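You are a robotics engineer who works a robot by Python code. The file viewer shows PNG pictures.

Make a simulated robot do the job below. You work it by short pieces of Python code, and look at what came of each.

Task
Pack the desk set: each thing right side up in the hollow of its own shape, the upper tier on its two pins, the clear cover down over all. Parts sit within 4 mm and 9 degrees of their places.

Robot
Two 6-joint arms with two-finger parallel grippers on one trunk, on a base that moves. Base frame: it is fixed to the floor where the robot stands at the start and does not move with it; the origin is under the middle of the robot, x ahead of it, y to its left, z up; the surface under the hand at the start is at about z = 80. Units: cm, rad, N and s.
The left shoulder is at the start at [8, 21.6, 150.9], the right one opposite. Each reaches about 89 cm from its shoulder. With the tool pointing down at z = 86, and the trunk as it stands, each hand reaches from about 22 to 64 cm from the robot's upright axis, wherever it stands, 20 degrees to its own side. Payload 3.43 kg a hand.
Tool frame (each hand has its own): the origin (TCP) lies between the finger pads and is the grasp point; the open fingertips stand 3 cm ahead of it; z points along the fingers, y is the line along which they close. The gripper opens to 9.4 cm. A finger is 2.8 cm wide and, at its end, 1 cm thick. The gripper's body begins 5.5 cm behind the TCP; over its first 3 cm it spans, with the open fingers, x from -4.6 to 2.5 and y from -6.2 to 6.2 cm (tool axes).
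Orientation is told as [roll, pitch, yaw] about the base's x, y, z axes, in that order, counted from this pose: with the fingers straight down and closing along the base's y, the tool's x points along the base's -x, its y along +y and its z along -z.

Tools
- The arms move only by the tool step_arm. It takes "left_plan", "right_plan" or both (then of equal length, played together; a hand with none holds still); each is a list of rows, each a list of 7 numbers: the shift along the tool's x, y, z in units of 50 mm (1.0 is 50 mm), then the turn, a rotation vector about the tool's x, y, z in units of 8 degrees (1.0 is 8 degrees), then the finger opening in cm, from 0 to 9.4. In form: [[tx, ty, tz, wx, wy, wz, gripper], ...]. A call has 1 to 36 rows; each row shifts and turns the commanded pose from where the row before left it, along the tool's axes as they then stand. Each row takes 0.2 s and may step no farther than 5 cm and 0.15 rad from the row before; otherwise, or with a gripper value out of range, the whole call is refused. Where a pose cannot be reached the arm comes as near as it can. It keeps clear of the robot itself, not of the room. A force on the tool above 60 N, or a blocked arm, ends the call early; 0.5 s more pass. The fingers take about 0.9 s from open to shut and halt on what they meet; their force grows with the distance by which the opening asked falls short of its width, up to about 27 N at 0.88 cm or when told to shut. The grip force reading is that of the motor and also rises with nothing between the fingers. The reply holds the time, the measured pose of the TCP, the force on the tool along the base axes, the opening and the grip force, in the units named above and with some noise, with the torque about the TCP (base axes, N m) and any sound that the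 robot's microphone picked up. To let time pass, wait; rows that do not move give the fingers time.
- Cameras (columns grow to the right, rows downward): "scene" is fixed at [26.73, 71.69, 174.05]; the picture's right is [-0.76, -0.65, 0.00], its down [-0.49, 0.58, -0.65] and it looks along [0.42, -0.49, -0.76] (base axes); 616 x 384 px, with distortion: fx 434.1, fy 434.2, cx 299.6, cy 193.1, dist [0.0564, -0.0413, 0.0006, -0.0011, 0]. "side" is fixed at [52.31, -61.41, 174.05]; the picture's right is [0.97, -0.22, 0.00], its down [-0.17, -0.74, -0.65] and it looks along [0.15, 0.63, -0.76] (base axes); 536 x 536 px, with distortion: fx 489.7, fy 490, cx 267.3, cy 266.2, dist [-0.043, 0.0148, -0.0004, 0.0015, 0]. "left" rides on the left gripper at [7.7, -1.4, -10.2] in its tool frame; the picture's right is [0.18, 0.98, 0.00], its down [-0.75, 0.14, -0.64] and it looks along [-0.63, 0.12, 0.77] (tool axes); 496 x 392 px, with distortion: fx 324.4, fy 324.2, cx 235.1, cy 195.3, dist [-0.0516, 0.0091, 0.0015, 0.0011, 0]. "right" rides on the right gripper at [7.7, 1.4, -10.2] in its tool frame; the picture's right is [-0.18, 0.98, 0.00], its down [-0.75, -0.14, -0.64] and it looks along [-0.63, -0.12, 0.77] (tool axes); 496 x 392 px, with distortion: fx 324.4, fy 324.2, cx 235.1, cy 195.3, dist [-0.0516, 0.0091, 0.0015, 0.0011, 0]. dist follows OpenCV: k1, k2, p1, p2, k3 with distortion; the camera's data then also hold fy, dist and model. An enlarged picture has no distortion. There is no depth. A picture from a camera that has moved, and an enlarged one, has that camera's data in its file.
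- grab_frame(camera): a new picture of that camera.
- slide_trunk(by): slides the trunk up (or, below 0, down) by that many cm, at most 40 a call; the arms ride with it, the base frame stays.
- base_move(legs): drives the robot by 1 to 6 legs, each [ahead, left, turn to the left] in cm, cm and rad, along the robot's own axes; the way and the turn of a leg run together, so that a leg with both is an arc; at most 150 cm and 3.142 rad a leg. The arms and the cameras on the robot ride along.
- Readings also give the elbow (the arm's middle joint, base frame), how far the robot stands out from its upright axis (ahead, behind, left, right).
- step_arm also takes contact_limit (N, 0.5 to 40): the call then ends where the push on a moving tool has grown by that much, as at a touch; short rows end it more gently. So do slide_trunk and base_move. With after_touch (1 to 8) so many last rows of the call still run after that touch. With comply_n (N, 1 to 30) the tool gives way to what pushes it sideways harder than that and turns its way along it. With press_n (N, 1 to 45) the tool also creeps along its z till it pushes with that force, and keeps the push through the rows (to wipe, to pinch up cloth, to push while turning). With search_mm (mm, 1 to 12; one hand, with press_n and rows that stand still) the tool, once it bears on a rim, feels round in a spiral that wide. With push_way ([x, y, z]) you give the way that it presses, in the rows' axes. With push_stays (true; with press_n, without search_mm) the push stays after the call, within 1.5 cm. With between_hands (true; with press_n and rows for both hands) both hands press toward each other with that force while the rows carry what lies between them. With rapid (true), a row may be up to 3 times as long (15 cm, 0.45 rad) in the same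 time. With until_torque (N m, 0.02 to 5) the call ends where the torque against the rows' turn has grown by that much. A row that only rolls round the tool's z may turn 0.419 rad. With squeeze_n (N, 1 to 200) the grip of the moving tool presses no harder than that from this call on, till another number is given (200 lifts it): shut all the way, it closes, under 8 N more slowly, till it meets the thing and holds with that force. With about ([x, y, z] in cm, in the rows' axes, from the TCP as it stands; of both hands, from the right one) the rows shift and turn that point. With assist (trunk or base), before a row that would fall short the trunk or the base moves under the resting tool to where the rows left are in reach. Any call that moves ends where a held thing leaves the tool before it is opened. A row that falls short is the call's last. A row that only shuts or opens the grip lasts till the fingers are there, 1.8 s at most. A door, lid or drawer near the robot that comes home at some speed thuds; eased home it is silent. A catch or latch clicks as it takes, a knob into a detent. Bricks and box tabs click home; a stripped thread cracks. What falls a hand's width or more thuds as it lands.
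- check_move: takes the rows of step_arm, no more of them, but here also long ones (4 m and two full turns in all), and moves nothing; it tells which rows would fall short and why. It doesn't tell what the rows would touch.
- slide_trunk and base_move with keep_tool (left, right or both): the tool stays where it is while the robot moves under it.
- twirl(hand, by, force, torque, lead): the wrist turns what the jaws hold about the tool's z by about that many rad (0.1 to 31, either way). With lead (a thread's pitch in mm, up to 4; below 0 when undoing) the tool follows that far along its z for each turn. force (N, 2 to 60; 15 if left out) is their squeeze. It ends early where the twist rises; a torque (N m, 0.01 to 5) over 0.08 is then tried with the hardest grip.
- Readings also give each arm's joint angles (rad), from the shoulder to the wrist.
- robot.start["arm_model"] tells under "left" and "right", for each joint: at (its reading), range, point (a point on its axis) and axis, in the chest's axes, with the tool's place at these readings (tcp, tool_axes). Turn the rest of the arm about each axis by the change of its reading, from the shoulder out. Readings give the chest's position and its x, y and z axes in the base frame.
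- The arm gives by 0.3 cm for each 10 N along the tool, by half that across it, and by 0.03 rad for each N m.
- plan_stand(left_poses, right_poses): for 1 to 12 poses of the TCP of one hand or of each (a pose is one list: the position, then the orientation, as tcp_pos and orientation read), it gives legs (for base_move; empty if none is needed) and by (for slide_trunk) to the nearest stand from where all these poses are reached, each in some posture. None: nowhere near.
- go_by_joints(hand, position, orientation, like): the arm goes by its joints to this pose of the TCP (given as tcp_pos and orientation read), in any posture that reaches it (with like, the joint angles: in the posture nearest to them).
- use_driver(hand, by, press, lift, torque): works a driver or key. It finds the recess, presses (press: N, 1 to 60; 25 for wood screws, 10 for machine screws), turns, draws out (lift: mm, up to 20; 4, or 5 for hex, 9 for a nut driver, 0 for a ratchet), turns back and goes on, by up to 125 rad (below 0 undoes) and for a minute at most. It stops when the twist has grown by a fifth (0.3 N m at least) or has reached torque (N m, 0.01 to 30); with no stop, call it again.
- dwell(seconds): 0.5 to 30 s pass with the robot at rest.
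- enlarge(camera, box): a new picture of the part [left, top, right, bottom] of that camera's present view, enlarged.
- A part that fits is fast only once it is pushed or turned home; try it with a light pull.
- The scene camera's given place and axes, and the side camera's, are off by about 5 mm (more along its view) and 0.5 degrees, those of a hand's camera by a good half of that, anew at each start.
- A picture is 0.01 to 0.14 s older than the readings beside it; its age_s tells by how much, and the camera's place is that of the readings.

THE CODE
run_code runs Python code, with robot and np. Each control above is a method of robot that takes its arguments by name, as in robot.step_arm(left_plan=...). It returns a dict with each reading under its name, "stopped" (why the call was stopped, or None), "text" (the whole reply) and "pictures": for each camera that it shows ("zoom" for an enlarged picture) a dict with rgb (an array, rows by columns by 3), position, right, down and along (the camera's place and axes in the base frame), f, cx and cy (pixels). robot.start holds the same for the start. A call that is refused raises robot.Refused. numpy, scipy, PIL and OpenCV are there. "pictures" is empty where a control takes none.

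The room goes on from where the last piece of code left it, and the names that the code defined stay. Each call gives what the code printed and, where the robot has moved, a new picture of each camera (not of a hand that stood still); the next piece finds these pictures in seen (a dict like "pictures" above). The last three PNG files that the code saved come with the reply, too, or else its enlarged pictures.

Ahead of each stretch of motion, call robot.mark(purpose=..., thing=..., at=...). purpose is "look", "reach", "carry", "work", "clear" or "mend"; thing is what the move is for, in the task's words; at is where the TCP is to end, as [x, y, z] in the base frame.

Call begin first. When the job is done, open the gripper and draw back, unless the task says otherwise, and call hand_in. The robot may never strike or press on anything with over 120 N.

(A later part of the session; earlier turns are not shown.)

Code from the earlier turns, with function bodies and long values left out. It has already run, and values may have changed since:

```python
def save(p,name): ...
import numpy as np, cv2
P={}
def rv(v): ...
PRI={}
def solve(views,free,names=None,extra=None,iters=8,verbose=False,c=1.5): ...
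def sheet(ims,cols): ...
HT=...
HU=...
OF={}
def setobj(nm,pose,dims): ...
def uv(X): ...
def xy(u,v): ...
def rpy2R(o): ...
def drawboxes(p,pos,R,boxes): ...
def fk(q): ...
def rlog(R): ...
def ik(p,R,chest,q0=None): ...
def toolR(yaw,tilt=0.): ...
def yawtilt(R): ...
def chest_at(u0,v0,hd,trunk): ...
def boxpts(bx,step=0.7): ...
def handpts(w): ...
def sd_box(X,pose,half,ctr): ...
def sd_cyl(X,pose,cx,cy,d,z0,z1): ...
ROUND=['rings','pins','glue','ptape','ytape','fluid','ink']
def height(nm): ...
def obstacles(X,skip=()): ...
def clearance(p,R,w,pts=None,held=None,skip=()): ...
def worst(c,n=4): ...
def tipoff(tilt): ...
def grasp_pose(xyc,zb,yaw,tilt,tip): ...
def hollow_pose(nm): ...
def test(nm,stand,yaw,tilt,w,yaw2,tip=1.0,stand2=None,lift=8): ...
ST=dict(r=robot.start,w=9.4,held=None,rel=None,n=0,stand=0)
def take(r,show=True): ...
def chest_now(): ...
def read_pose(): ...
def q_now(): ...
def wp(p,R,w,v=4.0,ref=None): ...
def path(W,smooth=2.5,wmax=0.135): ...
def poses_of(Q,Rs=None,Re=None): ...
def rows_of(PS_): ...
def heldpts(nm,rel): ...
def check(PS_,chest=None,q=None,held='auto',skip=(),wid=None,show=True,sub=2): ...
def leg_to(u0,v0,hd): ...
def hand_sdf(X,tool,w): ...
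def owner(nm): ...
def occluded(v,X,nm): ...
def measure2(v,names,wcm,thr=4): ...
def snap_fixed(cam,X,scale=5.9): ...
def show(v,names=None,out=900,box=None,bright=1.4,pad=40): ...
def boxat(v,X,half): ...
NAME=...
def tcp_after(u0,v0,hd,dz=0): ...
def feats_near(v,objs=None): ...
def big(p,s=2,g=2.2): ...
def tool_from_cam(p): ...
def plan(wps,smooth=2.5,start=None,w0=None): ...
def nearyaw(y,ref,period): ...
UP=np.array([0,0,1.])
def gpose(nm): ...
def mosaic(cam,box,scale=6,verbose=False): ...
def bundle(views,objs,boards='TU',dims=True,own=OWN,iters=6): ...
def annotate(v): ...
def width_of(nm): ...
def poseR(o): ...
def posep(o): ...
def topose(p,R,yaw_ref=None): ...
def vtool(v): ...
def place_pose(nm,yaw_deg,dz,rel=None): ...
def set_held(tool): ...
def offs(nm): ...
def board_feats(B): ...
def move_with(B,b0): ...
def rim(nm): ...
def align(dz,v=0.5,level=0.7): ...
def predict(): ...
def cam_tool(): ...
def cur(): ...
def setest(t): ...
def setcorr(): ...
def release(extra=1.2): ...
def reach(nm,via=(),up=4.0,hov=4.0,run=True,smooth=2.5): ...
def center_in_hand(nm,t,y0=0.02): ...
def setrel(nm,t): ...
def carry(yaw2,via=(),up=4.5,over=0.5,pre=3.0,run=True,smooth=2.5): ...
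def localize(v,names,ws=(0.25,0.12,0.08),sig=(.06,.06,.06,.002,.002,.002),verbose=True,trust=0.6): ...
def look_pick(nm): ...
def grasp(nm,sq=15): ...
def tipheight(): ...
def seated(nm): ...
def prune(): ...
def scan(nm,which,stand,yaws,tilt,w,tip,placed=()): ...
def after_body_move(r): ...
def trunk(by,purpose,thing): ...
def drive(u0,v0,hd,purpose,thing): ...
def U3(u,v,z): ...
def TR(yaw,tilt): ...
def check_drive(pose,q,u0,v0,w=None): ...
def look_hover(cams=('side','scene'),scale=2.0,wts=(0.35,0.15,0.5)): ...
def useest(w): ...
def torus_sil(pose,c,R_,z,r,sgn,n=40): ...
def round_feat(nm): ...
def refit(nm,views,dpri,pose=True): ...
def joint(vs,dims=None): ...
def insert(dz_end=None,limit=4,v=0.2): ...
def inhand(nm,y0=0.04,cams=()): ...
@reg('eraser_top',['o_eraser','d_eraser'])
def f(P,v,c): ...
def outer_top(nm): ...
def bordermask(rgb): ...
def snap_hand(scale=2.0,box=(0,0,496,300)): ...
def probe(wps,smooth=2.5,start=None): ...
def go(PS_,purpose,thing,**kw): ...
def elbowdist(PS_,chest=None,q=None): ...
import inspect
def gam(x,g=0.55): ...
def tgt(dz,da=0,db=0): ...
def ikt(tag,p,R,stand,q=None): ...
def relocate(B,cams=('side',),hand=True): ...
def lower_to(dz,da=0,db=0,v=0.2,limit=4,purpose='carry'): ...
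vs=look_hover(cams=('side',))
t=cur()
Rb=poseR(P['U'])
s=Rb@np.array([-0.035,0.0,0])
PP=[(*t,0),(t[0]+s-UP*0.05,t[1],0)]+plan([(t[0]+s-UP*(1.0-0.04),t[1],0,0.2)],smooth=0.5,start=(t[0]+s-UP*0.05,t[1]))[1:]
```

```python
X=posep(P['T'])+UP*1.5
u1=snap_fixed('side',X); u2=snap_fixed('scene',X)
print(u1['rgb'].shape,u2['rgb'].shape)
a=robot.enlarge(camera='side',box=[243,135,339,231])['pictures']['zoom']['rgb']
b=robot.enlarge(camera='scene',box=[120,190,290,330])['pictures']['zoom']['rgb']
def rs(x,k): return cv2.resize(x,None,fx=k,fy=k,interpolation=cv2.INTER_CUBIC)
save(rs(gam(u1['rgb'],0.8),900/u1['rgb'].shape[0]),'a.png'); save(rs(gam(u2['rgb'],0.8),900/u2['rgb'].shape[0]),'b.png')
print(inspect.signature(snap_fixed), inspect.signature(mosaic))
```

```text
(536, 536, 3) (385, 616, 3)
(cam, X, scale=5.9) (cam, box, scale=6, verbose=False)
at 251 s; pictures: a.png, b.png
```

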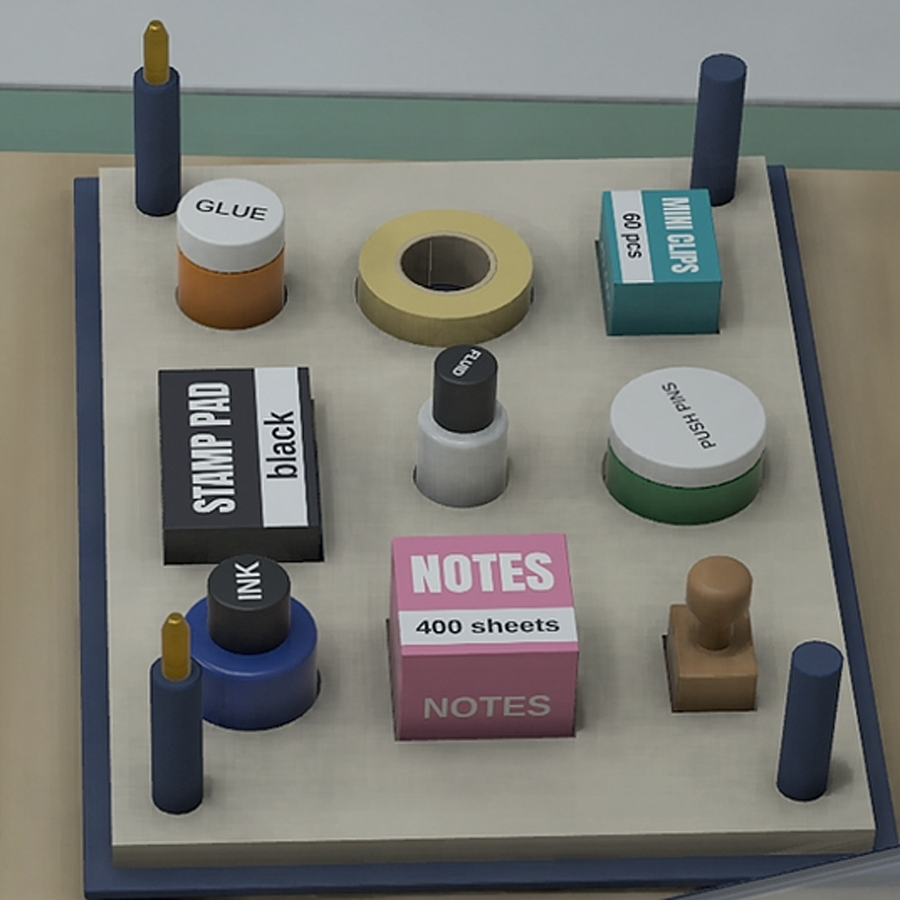

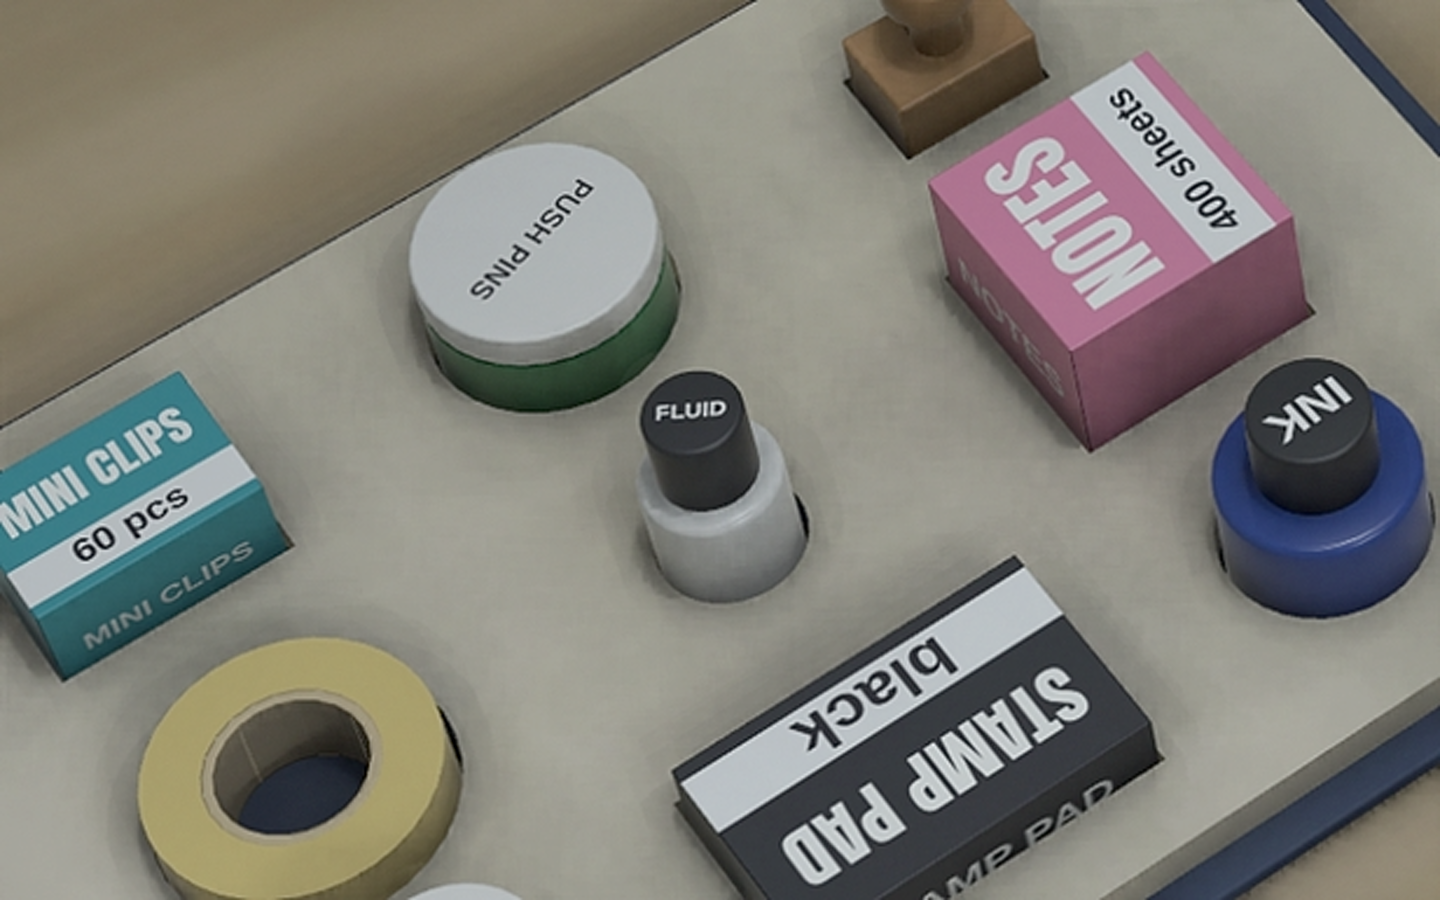

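```python
def audit(names,cams=('side','scene'),extra=(),keep=False):
    out=[]
    for nm in names:
        k='o_'+nm; o0=P[k].copy(); X=posep(o0)+UP*1.5; vs=[snap_fixed(c,X) for c in cams]+list(extra)
        PRI[k]=(o0.copy(),np.array([.3,.3,.1,.5,.05,.05]))
        for w in (0.3,0.15,0.11):
            for u in vs: measure2(u,OF[nm],w)
            sd=solve(vs,{k:[0,1,3,4,5] if nm in ROUND else None},names=OF[nm])
        PRI.pop(k); d,dy,z=offs(nm); print('%-8s off'%nm,d.round(2),'yaw %.3f'%dy,'tilt',z.round(3),'pts',[sum(len(u['meas'][f][0]) for f in OF[nm]) for u in vs])
        out+=[show(u,out=240,box=boxat(u,X,4.2),bright=1.5) for u in vs[:len(cams)]]
        if not keep: P[k][:]=o0
    return out
ims=audit(HT); save(sheet(ims,6),'a.png')
```

```text
clips    off [ 0.06  0.06 -0.  ] yaw 0.008 tilt [-0.012 -0.013] pts [28, 27]
pad      off [-0.01  0.04 -0.12] yaw 0.026 tilt [ 0.014 -0.036] pts [27, 27]
notes    off [ 0.    0.05 -0.01] yaw 0.005 tilt [ 0.001 -0.004] pts [50, 49]
stamp    off [ 0.06 -0.06  0.06] yaw 0.013 tilt [-0.02   0.027] pts [13, 15]
glue     off [-0.02  0.02  0.02] yaw 0.000 tilt [0.001 0.001] pts [55, 51]
ytape    off [ 0.    0.05 -0.01] yaw 0.000 tilt [0.002 0.001] pts [87, 87]
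fluid    off [-0.02  0.07 -0.02] yaw 0.000 tilt [ 0.004 -0.001] pts [36, 36]
pins     off [ 0.   -0.01 -0.03] yaw 0.000 tilt [0.012 0.002] pts [53, 54]
ink      off [-0.03 -0.02  0.02] yaw 0.000 tilt [0.    0.004] pts [33, 38]
at 251 s; pictures: a.png
```

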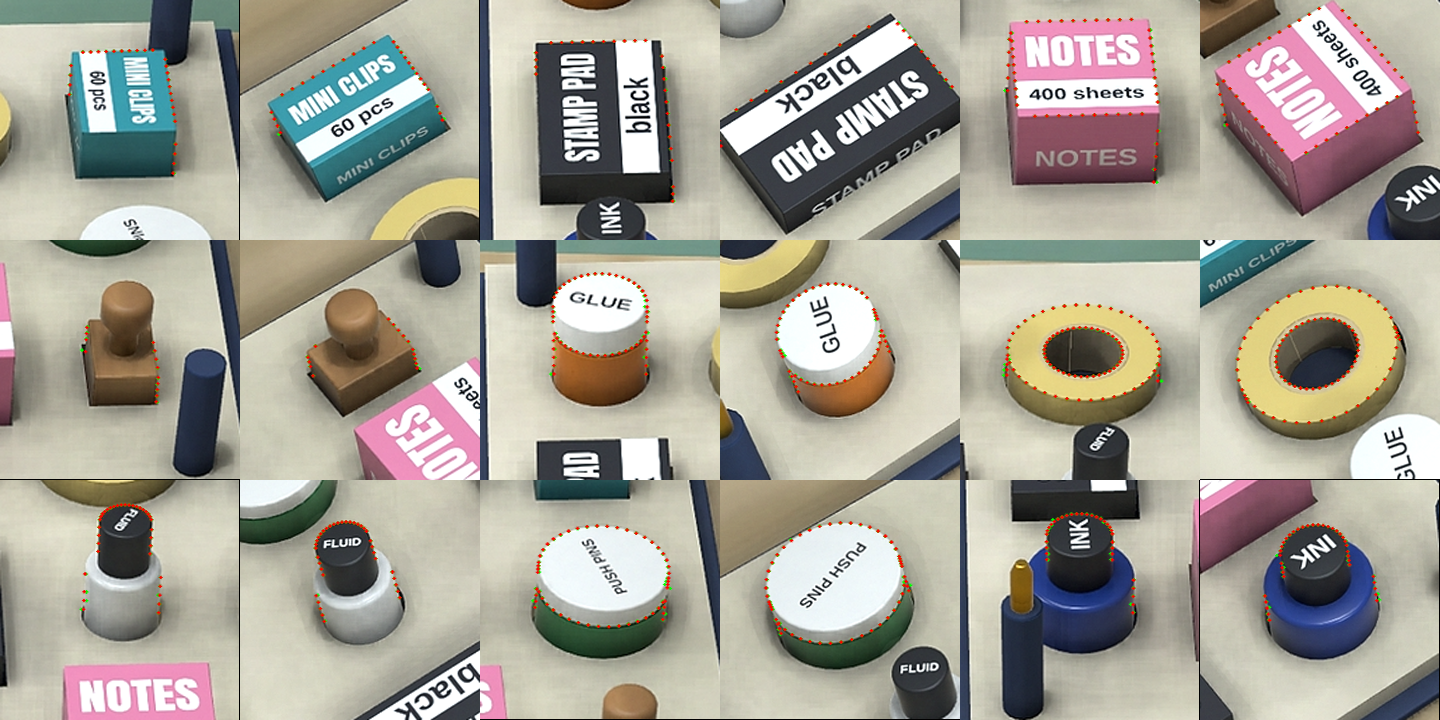

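```python
release(1.5)
p0,Rs=cur(); K=posep(P['U']); Rk=toolR(P['U'][2],0); pk=K+UP*3.55
PP=plan([(p0+UP*3.9,Rs,ST['w'],2.2),(pk+UP*3.6,Rk,4.8,3.0),(pk,Rk,4.8,1.6)],1.6); q,best,mm,e=check(PP); print(elbowdist(PP))
print(np.array([np.r_[uv(p),p[2]-K[2]-3,w] for p,R,w in PP]).round(2))
```

```text
t 251.5 ok F [-0.3, 0.2, 0.1] M [0.0, 0.02, 0.03] w 4.33 grip 0.0 chest z 142.77 q [ 0.119  0.124  1.517 -0.002 -1.649  0.752]
   cam-est [ 0.09  0.01 -0.24] [ 0.     0.001 -0.001]  read-est [ 0.2   0.05 -0.16]
rows 9, ik err 0.00, joint margin 0.25 (j4,row 3), max dq/row 0.08 | fing:U 0.51@1, fing:rings 0.65@1, fing:knob 0.85@6, fing:table 1.69@1, fing:eraser 2.79@9, fing:tack 3.21@1, fing:ptape 3.49@1
[27.7 27.7 28.1 29.  30.1 30.8 31.  31.  31.1]
[[56.09  6.39  0.25  4.31]
 [56.09  6.39  0.79  4.31]
 [56.09  6.38  2.62  4.31]
 [56.1   5.45  4.    4.36]
 [56.15  2.85  4.15  4.51]
 [56.21  0.04  4.15  4.68]
 [56.24 -1.86  3.66  4.79]
 [56.25 -2.08  2.27  4.8 ]
 [56.25 -2.08  0.94  4.8 ]
 [56.25 -2.08  0.55  4.8 ]]
at 252 s; pictures: scene, left, side
```

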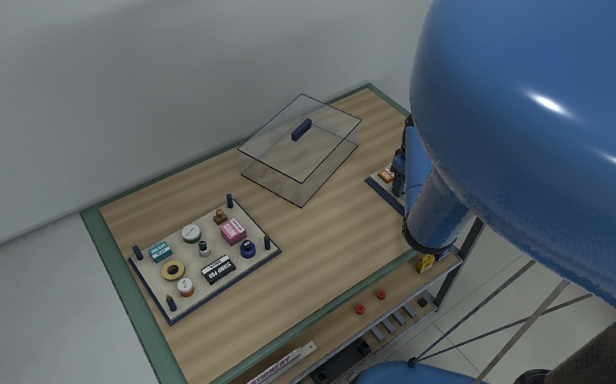

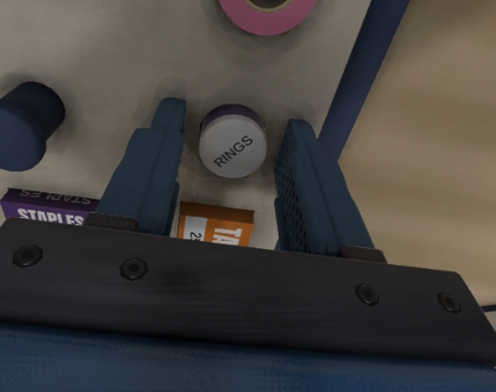

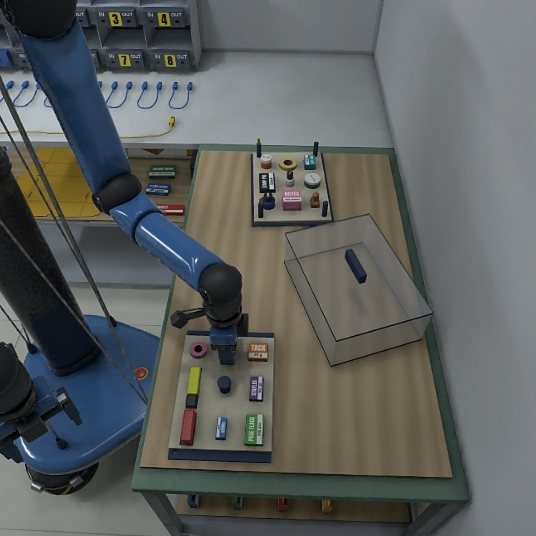

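```python
go(PP,'reach',NAME['U'])
v=snap_hand(); bf=board_feats('U'); localize(v,bf,ws=(0.3,0.15,0.08),sig=(.08,.08,.08,.002,.002,.002),trust=0.5); t=vtool(v); print('vis-est',t[0]-cur()[0],rlog(t[1]@cur()[1].T),'own',P[v['own']]); setest(t)
print('knob in tool',t[1].T@(posep(P['U'])-t[0])); save(show(v,out=900,bright=1.6),'b.png')
ims=audit(HU,cams=('side',),extra=[v]); save(sheet(ims,4),'a.png')
```

```text
t 253.7 ok F [0.0, -0.4, 0.0] M [-0.01, -0.04, 0.03] w 4.7 grip 0.1 chest z 142.77 q [-0.014  0.305  1.281 -0.002 -1.587  0.887]
   cam-est [-0.04 -0.04  0.03] [-0.002 -0.001 -0.003]  read-est [ 0.14  0.06 -0.07]
n 126 median |r| 0.28 frac>3 0.032 it 2
vis-est [-0.012 -0.05  -0.025] [-0.001 -0.002 -0.003] own [-0.012 -0.023  0.053  0.001 -0.001 -0.   ]
knob in tool [0.008 0.054 3.525]
tack     off [0.04 0.01 0.04] yaw -0.014 tilt [-0.026  0.001] pts [47, 7]
staples  off [-0.03 -0.04  0.07] yaw -0.011 tilt [-0.008  0.007] pts [48, 24]
flags    off [-0.05 -0.01 -0.11] yaw -0.010 tilt [-0.011  0.014] pts [24, 2]
eraser   off [-0.01  0.08 -0.05] yaw -0.006 tilt [0.08  0.005] pts [26, 13]
hl       off [ 0.   -0.04  0.08] yaw 0.001 tilt [-0.019 -0.008] pts [13, 11]
stapler  off [0.12 0.05 0.21] yaw -0.011 tilt [-0.008 -0.038] pts [21, 0]
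ptape    off [ 0.03  0.05 -0.02] yaw 0.000 tilt [0.003 0.   ] pts [0, 36]
rings    off [ 0.03  0.14 -0.1 ] yaw 0.000 tilt [ 0.001 -0.009] pts [0, 50]
at 254 s; pictures: scene, left, side, b.png, a.png
```

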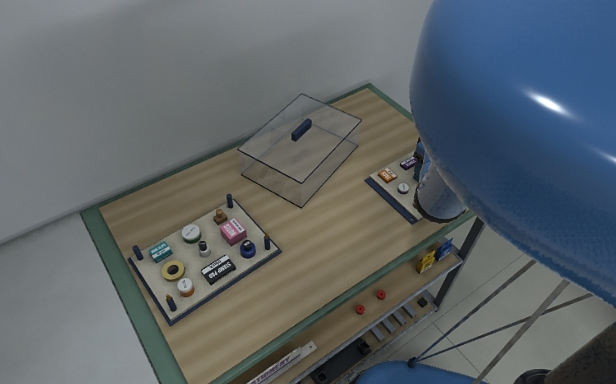

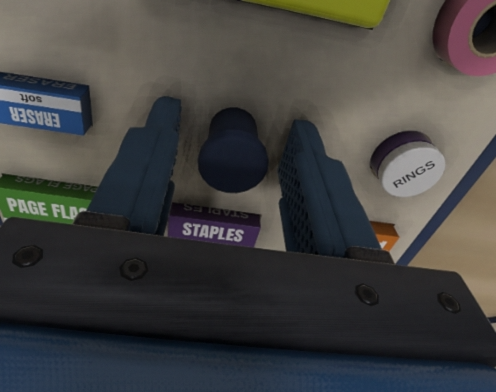

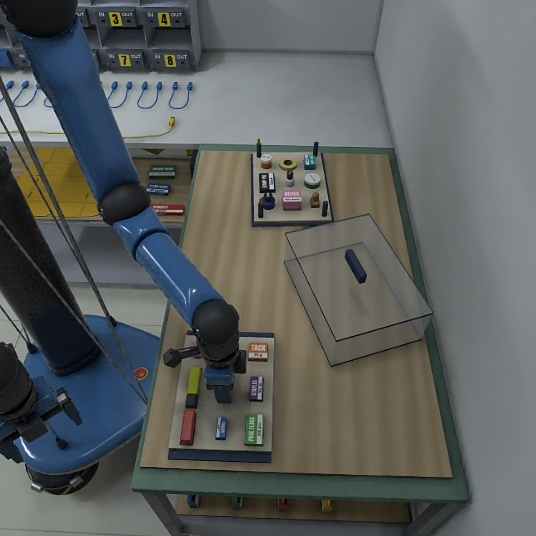

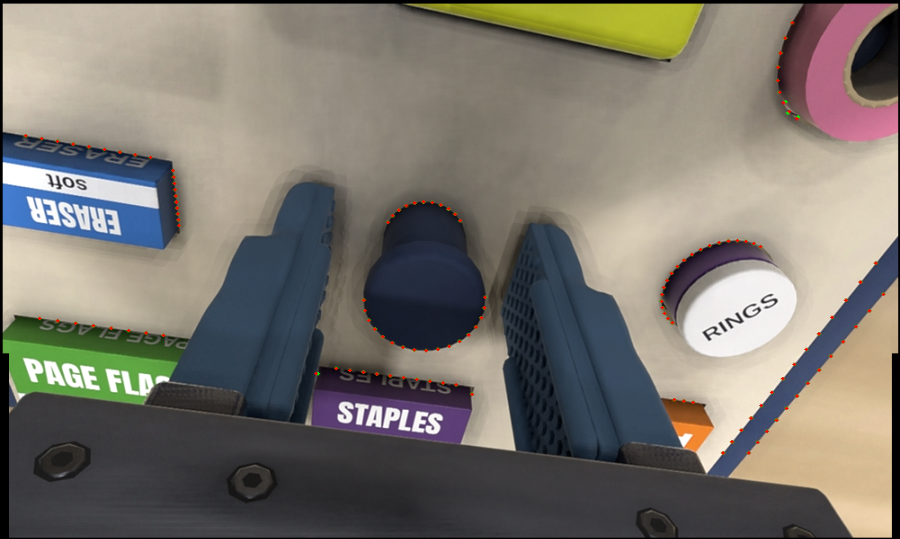

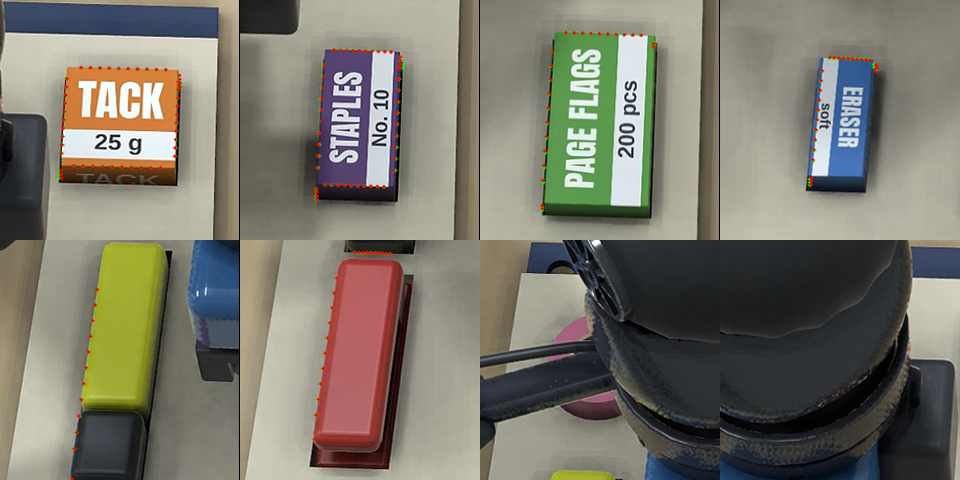

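```python
t=cur()
r=go([(*t,4.8),(*t,0.0)],'reach',NAME['U'],squeeze_n=200)
ST['held']='U'; ST['rel']=(t[1].T@(posep(P['U'])-t[0]),t[1].T@poseR(P['U'])); print(ST['rel'][0])
assert 2.0<r['left_width']<2.9
PP=[(*t,0),(*t,0)]+plan([(t[0]+UP*1.5,t[1],0,0.45)],smooth=1.5,start=t,w0=0)[1:]; PP+=[PP[-1]]*2
r=go(PP,'carry',NAME['U']); print(r['text'])
```

```text
t 254.6 ok F [-0.2, 0.8, 1.6] M [0.02, -0.01, 0.0] w 2.7 grip 27.0 chest z 142.78 q [-0.014  0.305  1.281 -0.002 -1.587  0.887]
   cam-est [-0.03  0.02  0.1 ] [-0.001  0.001 -0.   ]  read-est [0.15 0.13 0.  ]
[0.008 0.054 3.525]
t 256.3 ok F [0.0, 0.1, -1.9] M [0.02, -0.01, -0.03] w 2.7 grip 27.0 chest z 142.77 q [-0.014  0.3    1.337 -0.002 -1.637  0.887]
   cam-est [-0.01  0.1  -0.04] [0.002 0.001 0.001]  read-est [0.15 0.16 0.  ]
t: 256.3
left_tcp_pos: [54.01, -16.19, 87.12]
left_orientation: [0.002, -0.001, -0.258]
left_ft_force: [0.0, 0.1, -1.9]
left_mean force: [0.31, 0.2, -2.33]
left_moment: [0.02, -0.01, -0.03]
left_width: 2.7
left_grasp_force: 27.0
left_joint angles: [-0.014, 0.3, 0.0, 1.337, -0.002, -1.637, 0.887]
left_elbow: [40.58, 12.71, 109.22]
right_tcp_pos: [23.02, -24.0, 96.29]
right_orientation: [0.0, 0.0, -1.13]
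right_ft_force: [0.4, -0.5, 0.0]
right_mean force: [-0.25, 0.19, -0.1]
right_moment: [0.06, -0.01, 0.02]
right_width: 9.42
right_grasp_force: 0.1
right_joint angles: [-0.274, 0.201, 0.0, 1.768, 0.0, -1.969, 0.274]
right_elbow: [3.08, -0.83, 108.06]
left joints allow a turn about the tool's z of: [3.84, -2.094]
trunk travel left (down, up): [-75.9, 8.1]
robot x, y, heading: [11.8, 23.93, -1.13]
stands out: [59.5, 34.6, 35.0, 33.3]
chest position: [11.83, 23.98, 142.77]
chest axes: [[0.4267, -0.9044, -0.0004], [0.9044, 0.4267, -0.0001], [0.0003, -0.0003, 1.0]]
at 256 s; pictures: scene, left, side
```

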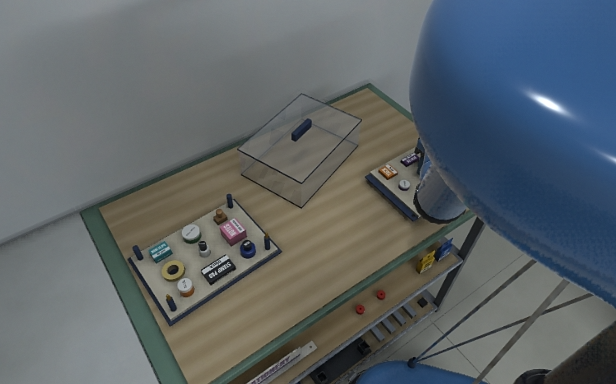

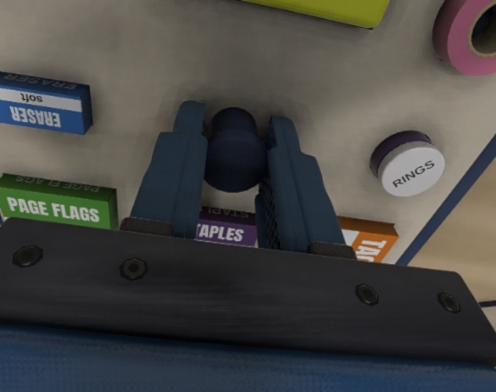

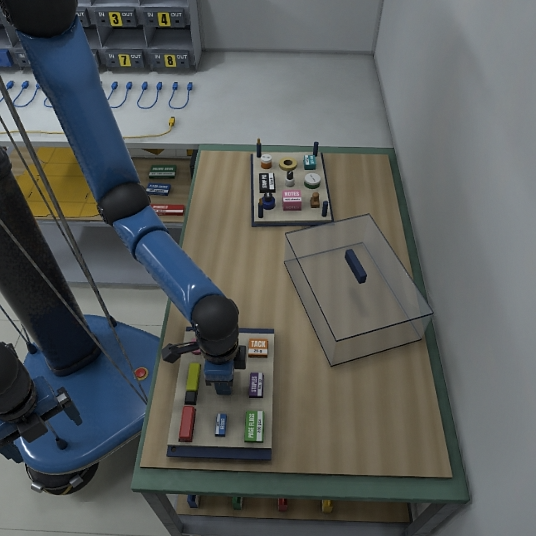

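```python
def set_U(t):
    b0=P['U'].copy(); rel=ST['rel']; P['U'][:]=topose(t[0]+t[1]@rel[0],t[1]@rel[1]); move_with('U',b0)
def U_target(dz):
    """tool pose with the tier's plate dz above the post tops"""
    rel=ST['rel']; Rt=poseR(P['T']); X=posep(P['T'])+UP*(P['post'][3]+P['Udim'][4]+P['Udim'][5]+dz); R=Rt@rel[1].T
    return X-R@rel[0],R
set_U(cur())
trunk(8.0,'carry',NAME['U']); set_U(cur()); print(cur()[0],P['U'])
p,R=U_target(P['post'][5]+0.5); print(uv(p),p[2]); z=cur()[0][2]
PP=plan([(U3(56.2,44,z),TR(1.5,0),0,3.4),(np.r_[p[:2],z],R,0,3.0),(p,R,0,0.8)],smooth=3.0); q,best,mm,e=check(PP); print(elbowdist(PP)); print(robot.check_move(left_plan=rows_of(PP))['text'][:300])
print(np.array([np.r_[uv(p),p[2]] for p,R,w in PP]).round(1).T)
```

```text
t 257.9 ok stand [ 5.33 26.07] -50.03 chest z 150.74 w 2.7 F [0.0, 0.1, -2.4]
   cam-est [-0.06  0.12  0.04]
[ 53.863 -16.348  95.119] [ 53.875 -16.298  -0.255  91.594   0.      0.   ]
[69.159 61.312] 94.03609218001165
rows 26, ik err 0.00, joint margin 0.28 (j4,row 16), max dq/row 0.12 | held:cover -0.15@17, held:post 0.40@26, held:fluid 2.87@26, held:stamp 3.19@26, fing:post 3.21@19, held:ink 3.37@26, held:glue 3.91@26
[30.7 30.1 29.  27.8 26.7 25.6 24.5 23.5 22.6 21.7 21.  20.5 20.4 20.7 21.6 23.2 25.5 28.  30.5 33.1 35.7 38.3 40.3 41.3 41.4 41.5]
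every row is in reach
[[56.2 56.2 56.2 56.2 56.2 56.2 56.2 56.2 56.2 56.2 56.2 56.2 56.2 56.2 56.2 56.4 57.2 58.7 60.4 62.1 63.9 65.6 67.3 68.5 69.1 69.2 69.2]
 [-2.1 -1.8 -0.2  2.6  5.9  9.2 12.5 15.8 19.1 22.3 25.6 28.9 32.2 35.5 38.8 42.  44.8 47.3 49.6 51.9 54.2 56.6 58.8 60.5 61.2 61.3 61.3]
 [95.1 95.1 95.1 95.1 95.1 95.1 95.1 95.1 95.1 95.1 95.1 95.1 95.1 95.1 95.1 95.1 95.1 95.1 95.1 95.1 95.1 95.1 95.1 94.9 94.5 94.1 94. ]]
at 258 s; pictures: scene, right, left, side
```

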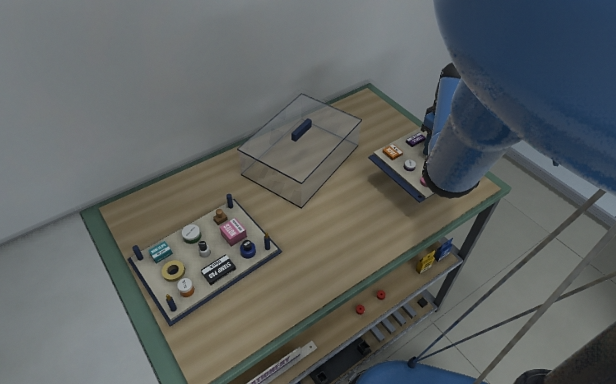

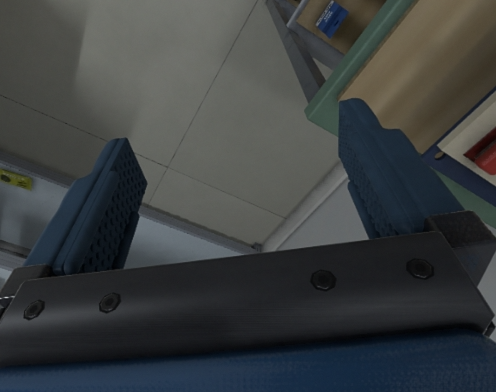

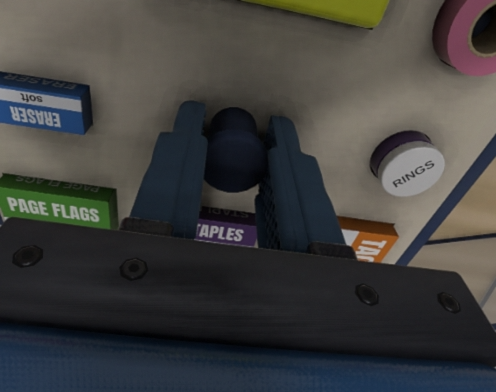

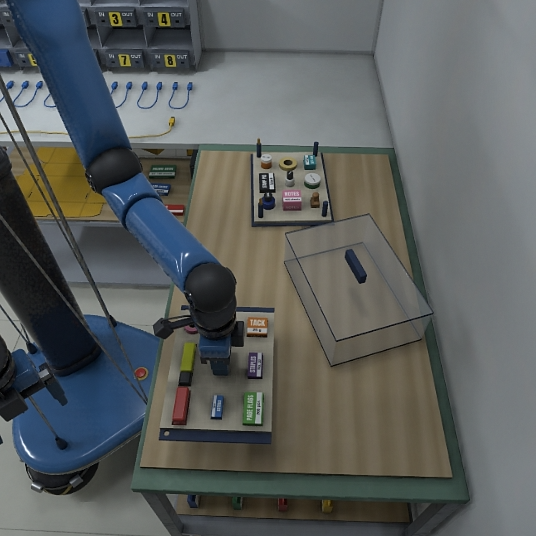

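```python
p0=cur()[0]; a=p0+(p-p0)*0.14; a[2]=98.1; b=p0+(p-p0)*0.9; b[2]=98.1
PP=plan([(a,TR(0.6,0),0,3.0),(b,TR(3.3,0),0,3.4),(p+UP*1.6,R,0,2.2),(p,R,0,0.7)],smooth=3.0); q,best,mm,e=check(PP); print(elbowdist(PP)); print(robot.check_move(left_plan=rows_of(PP))['text'][:300])
print(np.array([np.r_[uv(x[0]),x[0][2]] for x in PP]).round(1).T)
```

```text
rows 27, ik err 0.00, joint margin 0.19 (j4,row 11), max dq/row 0.09 | held:post 0.40@27, held:cover 1.73@18, held:fluid 2.87@27, held:stamp 3.19@27, held:ink 3.37@27, held:glue 3.91@27, held:notes 3.92@27
[30.8 30.4 29.8 29.2 28.6 28.  27.5 27.  26.7 26.6 26.6 26.9 27.4 28.2 29.3 30.6 32.  33.7 35.4 37.  38.4 39.7 40.7 41.2 41.4 41.4 41.5]
every row is in reach
[[56.2 56.3 56.6 57.  57.6 58.2 58.8 59.5 60.1 60.8 61.4 62.1 62.7 63.4 64.1 64.7 65.4 66.  66.7 67.3 67.9 68.3 68.7 69.  69.1 69.2 69.2 69.2]
 [-2.1 -1.8 -0.5  1.8  4.5  7.4 10.5 13.7 16.9 20.1 23.3 26.6 29.8 33.  36.2 39.4 42.7 45.9 49.1 52.2 55.  57.2 59.2 60.6 61.2 61.3 61.3 61.3]
 [95.1 95.2 95.7 96.4 97.3 97.9 98.1 98.1 98.1 98.1 98.1 98.1 98.1 98.1 98.1 98.1 98.1 98.1 98.1 98.1 97.8 97.2 96.5 95.7 95.  94.4 94.1 94. ]]
at 258 s; pictures: scene, side
```

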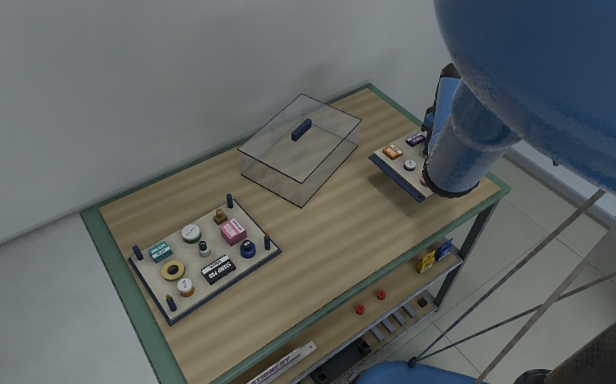

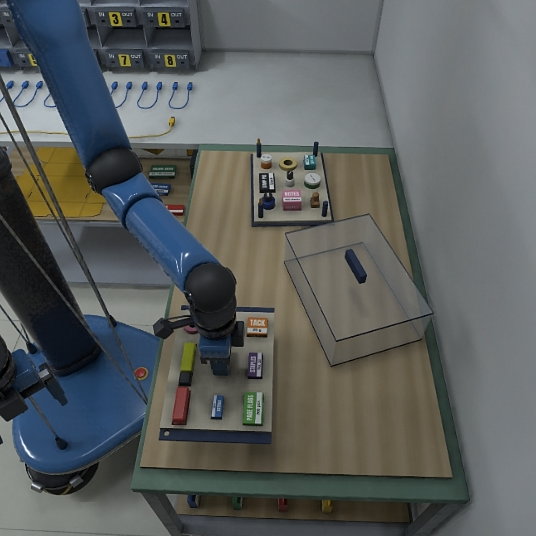

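```python
def fixed_views(pts,cams=('side','scene'),scale=5.9):
    return [snap_fixed(c,X,scale) for c in cams for X in pts]
def fit_U(vs,ws=(0.4,0.2,0.12),sig=(.3,.3,.02,.3,.02,.02),feats=None):
    bf=feats or board_feats('U'); b0=P['U'].copy(); PRI['U']=(b0.copy(),np.array(sig))
    for w in ws:
        for u in vs: measure2(u,bf,w)
        b1=P['U'].copy(); sd=solve(vs,{'U':None},names=bf,verbose=w==ws[-1]); move_with('U',b1)
    PRI.pop('U'); print('U moved',(P['U']-b0).round(3),'sd',sd['U'],'pts',[sum(len(u['meas'][f][0]) for f in bf) for u in vs])
def Upt(a,b,z=0): return posep(P['U'])+poseR(P['U'])@np.array([a,b,z])
vs=fixed_views([Upt(0,-8),Upt(0,8)],cams=('side',),scale=4.2)+fixed_views([Upt(2,9)],cams=('scene',))
fit_U(vs); save(sheet([show(u,out=600,bright=1.4) for u in vs],3),'a.png'); print(P['U'])
```

```text
n 471 median |r| 0.21 frac>3 0.006 it 2
U moved [-0.037  0.144 -0.    -0.058  0.     0.001] sd [0.003 0.004 0.    0.006 0.001 0.001] pts [235, 106, 130]
[ 53.838 -16.154  -0.255  91.536   0.      0.001]
at 258 s; pictures: a.png
```

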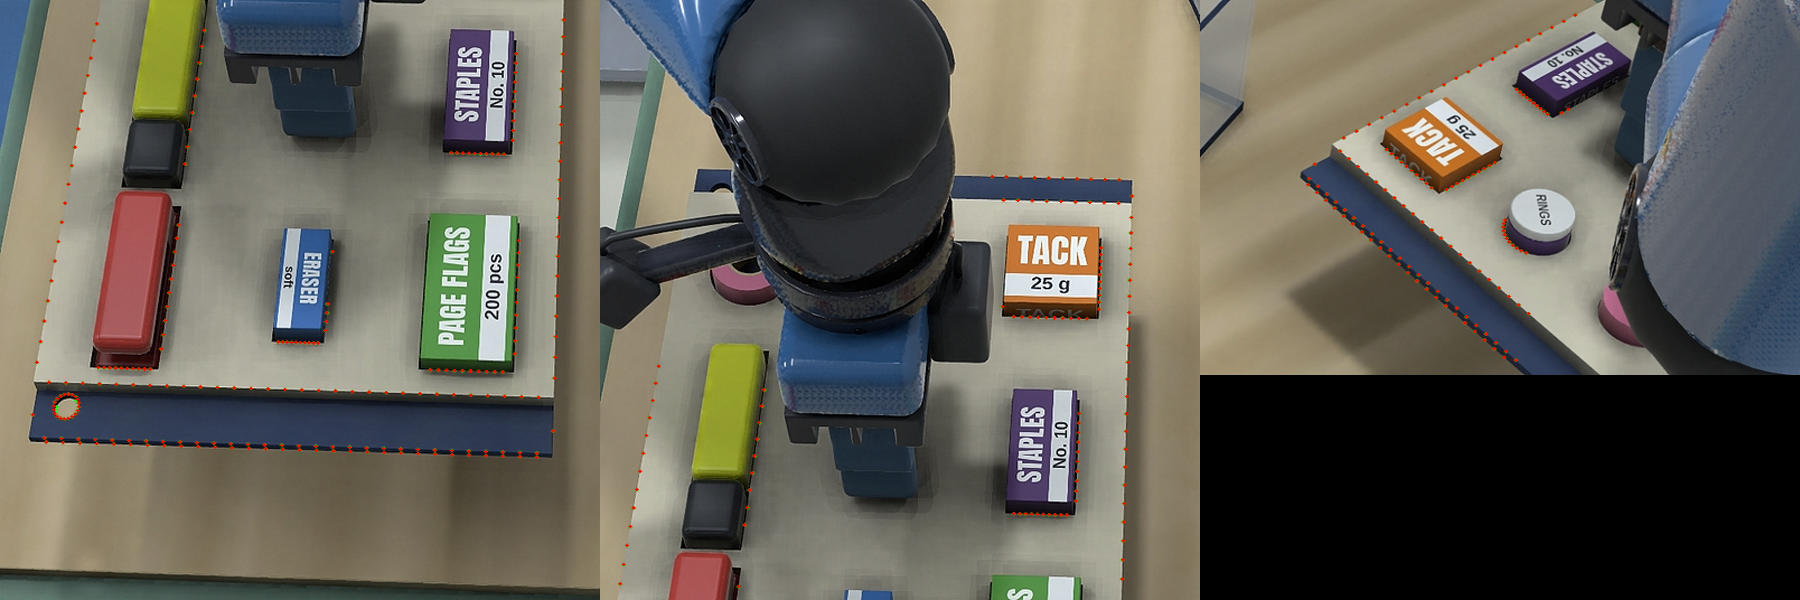

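```python
def tool_from_U():
    rel=ST['rel']; R=poseR(P['U'])@rel[1].T; return posep(P['U'])-R@rel[0],R
setest(tool_from_U())
def Tpt(a,b,z=0): return posep(P['T'])+poseR(P['T'])@np.array([a,b,z])
vT=fixed_views([Tpt(0,0,1.5)],cams=('side',))+fixed_views([Tpt(-6,11,3),Tpt(-6,-11,3),Tpt(6,11,2),Tpt(6,-11,2)],cams=('scene',))
bf=board_feats('T'); b0=P['T'].copy(); print(bf)
for w in (0.2,0.12):
    for u in vT: measure2(u,bf,w)
    sd=solve(vT,{'T':[0,1,2,3],'post':None},names=bf,verbose=True)
move_with('T',b0); print(P['T']-b0,P['post'],sd)
save(sheet([show(u,out=420,box=boxat(u,Tpt(-8.5,b,4.8),2.6),bright=1.4) for u,b in ((vT[0],13),(vT[0],-13),(vT[1],13),(vT[2],-13))],4),'a.png')
```

```text
['T_foam', 'T_plate', 'T_bot', 'h_clips', 'h_pad', 'h_notes', 'h_stamp', 'h_glue', 'h_ytape', 'h_fluid', 'h_pins', 'h_ink', 'h_clips_fl', 'h_pad_fl', 'h_notes_fl', 'h_stamp_fl', 'h_glue_fl', 'h_ytape_fl', 'h_fluid_fl', 'h_pins_fl', 'h_ink_fl', 'post11', 'post1-1', 'post-11', 'post-1-1']
n 1137 median |r| 0.26 frac>3 0.013 it 3
n 1144 median |r| 0.26 frac>3 0.007 it 3
[ 0.009  0.014  0.    -0.021  0.     0.   ] [ 8.505 13.     1.377  4.61   0.749  1.9  ] {'T': array([0.002, 0.002, 0.   , 0.004]), 'post': array([0.004, 0.003, 0.006, 0.015, 0.012, 0.2  ])}
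at 258 s; pictures: a.png
```

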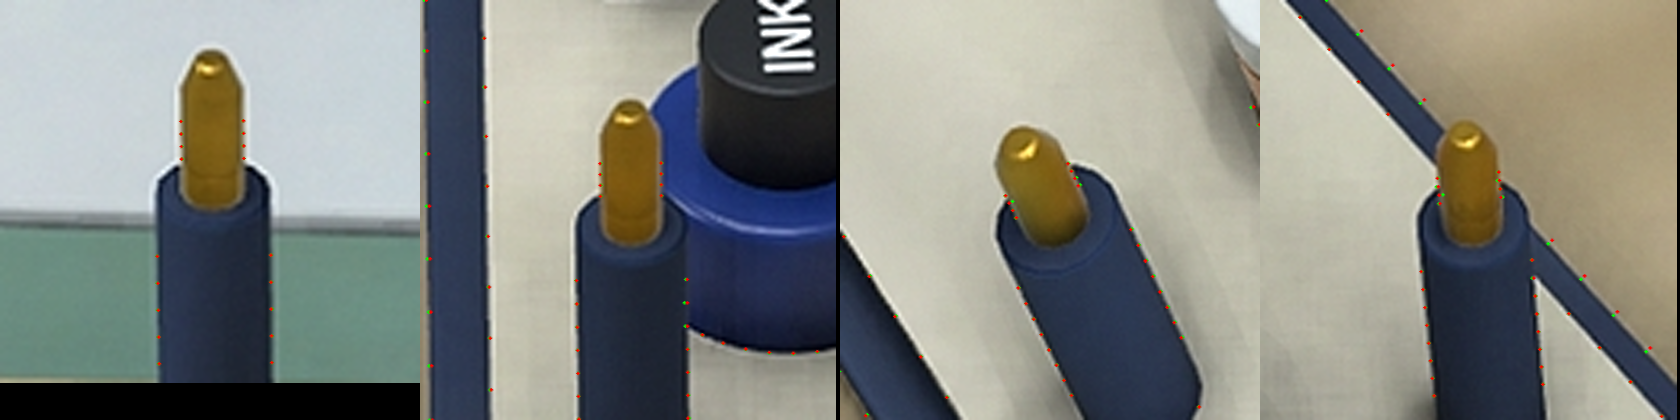

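```python
p,R=U_target(P['post'][5]+0.6)
p0=cur()[0]; a=p0+(p-p0)*0.14; a[2]=98.1; b=p0+(p-p0)*0.9; b[2]=98.1
PP=plan([(a,TR(0.6,0),0,3.0),(b,TR(3.3,0),0,3.4),(p+UP*1.6,R,0,2.2),(p,R,0,0.7)],smooth=3.0); q,best,mm,e=check(PP)
assert e<0.05 and min(v[0] for v in best.values())>0.4
r=go(PP,'carry',NAME['U']); set_U(cur())
def U_off():
    Rt=poseR(P['T']); out=[]
    for s in (1,-1):
        h=Upt(-P['uh'][0],s*P['uh'][1],-P['Udim'][4]-P['Udim'][5]); pin=Tpt(-P['post'][0],s*P['post'][1],P['post'][3]); out.append(Rt.T@(h-pin))
    for s in (1,-1):
        h=Upt(8.5,s*13,-P['Udim'][4]-P['Udim'][5]); pin=Tpt(8.5,s*13,P['post'][3]); out.append(Rt.T@(h-pin))
    print('holes vs pins (+b,-b), far posts',np.round(out,3).tolist(),'yaw %.4f'%(P['U'][2]-P['T'][2]),'tilt',P['U'][4:].round(4)); return np.array(out)
def U_views(): return fixed_views([Upt(0,0,-1.5)],cams=('side',))+fixed_views([Upt(-6,11,-1),Upt(-6,-11,-1),Upt(6,11,0),Upt(6,-11,0)],cams=('scene',))
vs=U_views(); fit_U(vs); U_off()
save(show(vs[0],out=900,bright=1.4),'a.png'); save(sheet([show(u,out=600,bright=1.4) for u in vs[1:]],2),'b.png')
```

```text
rows 27, ik err 0.00, joint margin 0.19 (j4,row 11), max dq/row 0.09 | held:post 0.51@27, held:cover 1.73@13, held:fluid 2.98@27, held:stamp 3.30@27, held:ink 3.48@27, held:glue 4.02@27, held:notes 4.03@27
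t 264.1 ok F [0.5, 0.4, -2.2] M [-0.01, 0.02, -0.04] w 2.7 grip 26.9 chest z 150.74 q [ 1.456  0.435  1.105  0.002 -1.541 -0.525]
   cam-est [-0.12 -0.02  0.06] [-0.003  0.004 -0.005]  read-est [-0.06  0.05  0.14]
n 713 median |r| 0.25 frac>3 0.006 it 1
U moved [-0.172  0.062 -0.004  0.062 -0.001  0.004] sd [0.003 0.002 0.    0.004 0.    0.   ] pts [342, 157, 94, 92, 28]
holes vs pins (+b,-b), far posts [[-0.137, 0.048, 2.57], [-0.23, 0.064, 2.615], [-0.138, -0.005, 2.51], [-0.232, -0.005, 2.555]] yaw -0.0036 tilt [-0.001  0.004]
at 264 s; pictures: scene, left, side, a.png, b.png
```

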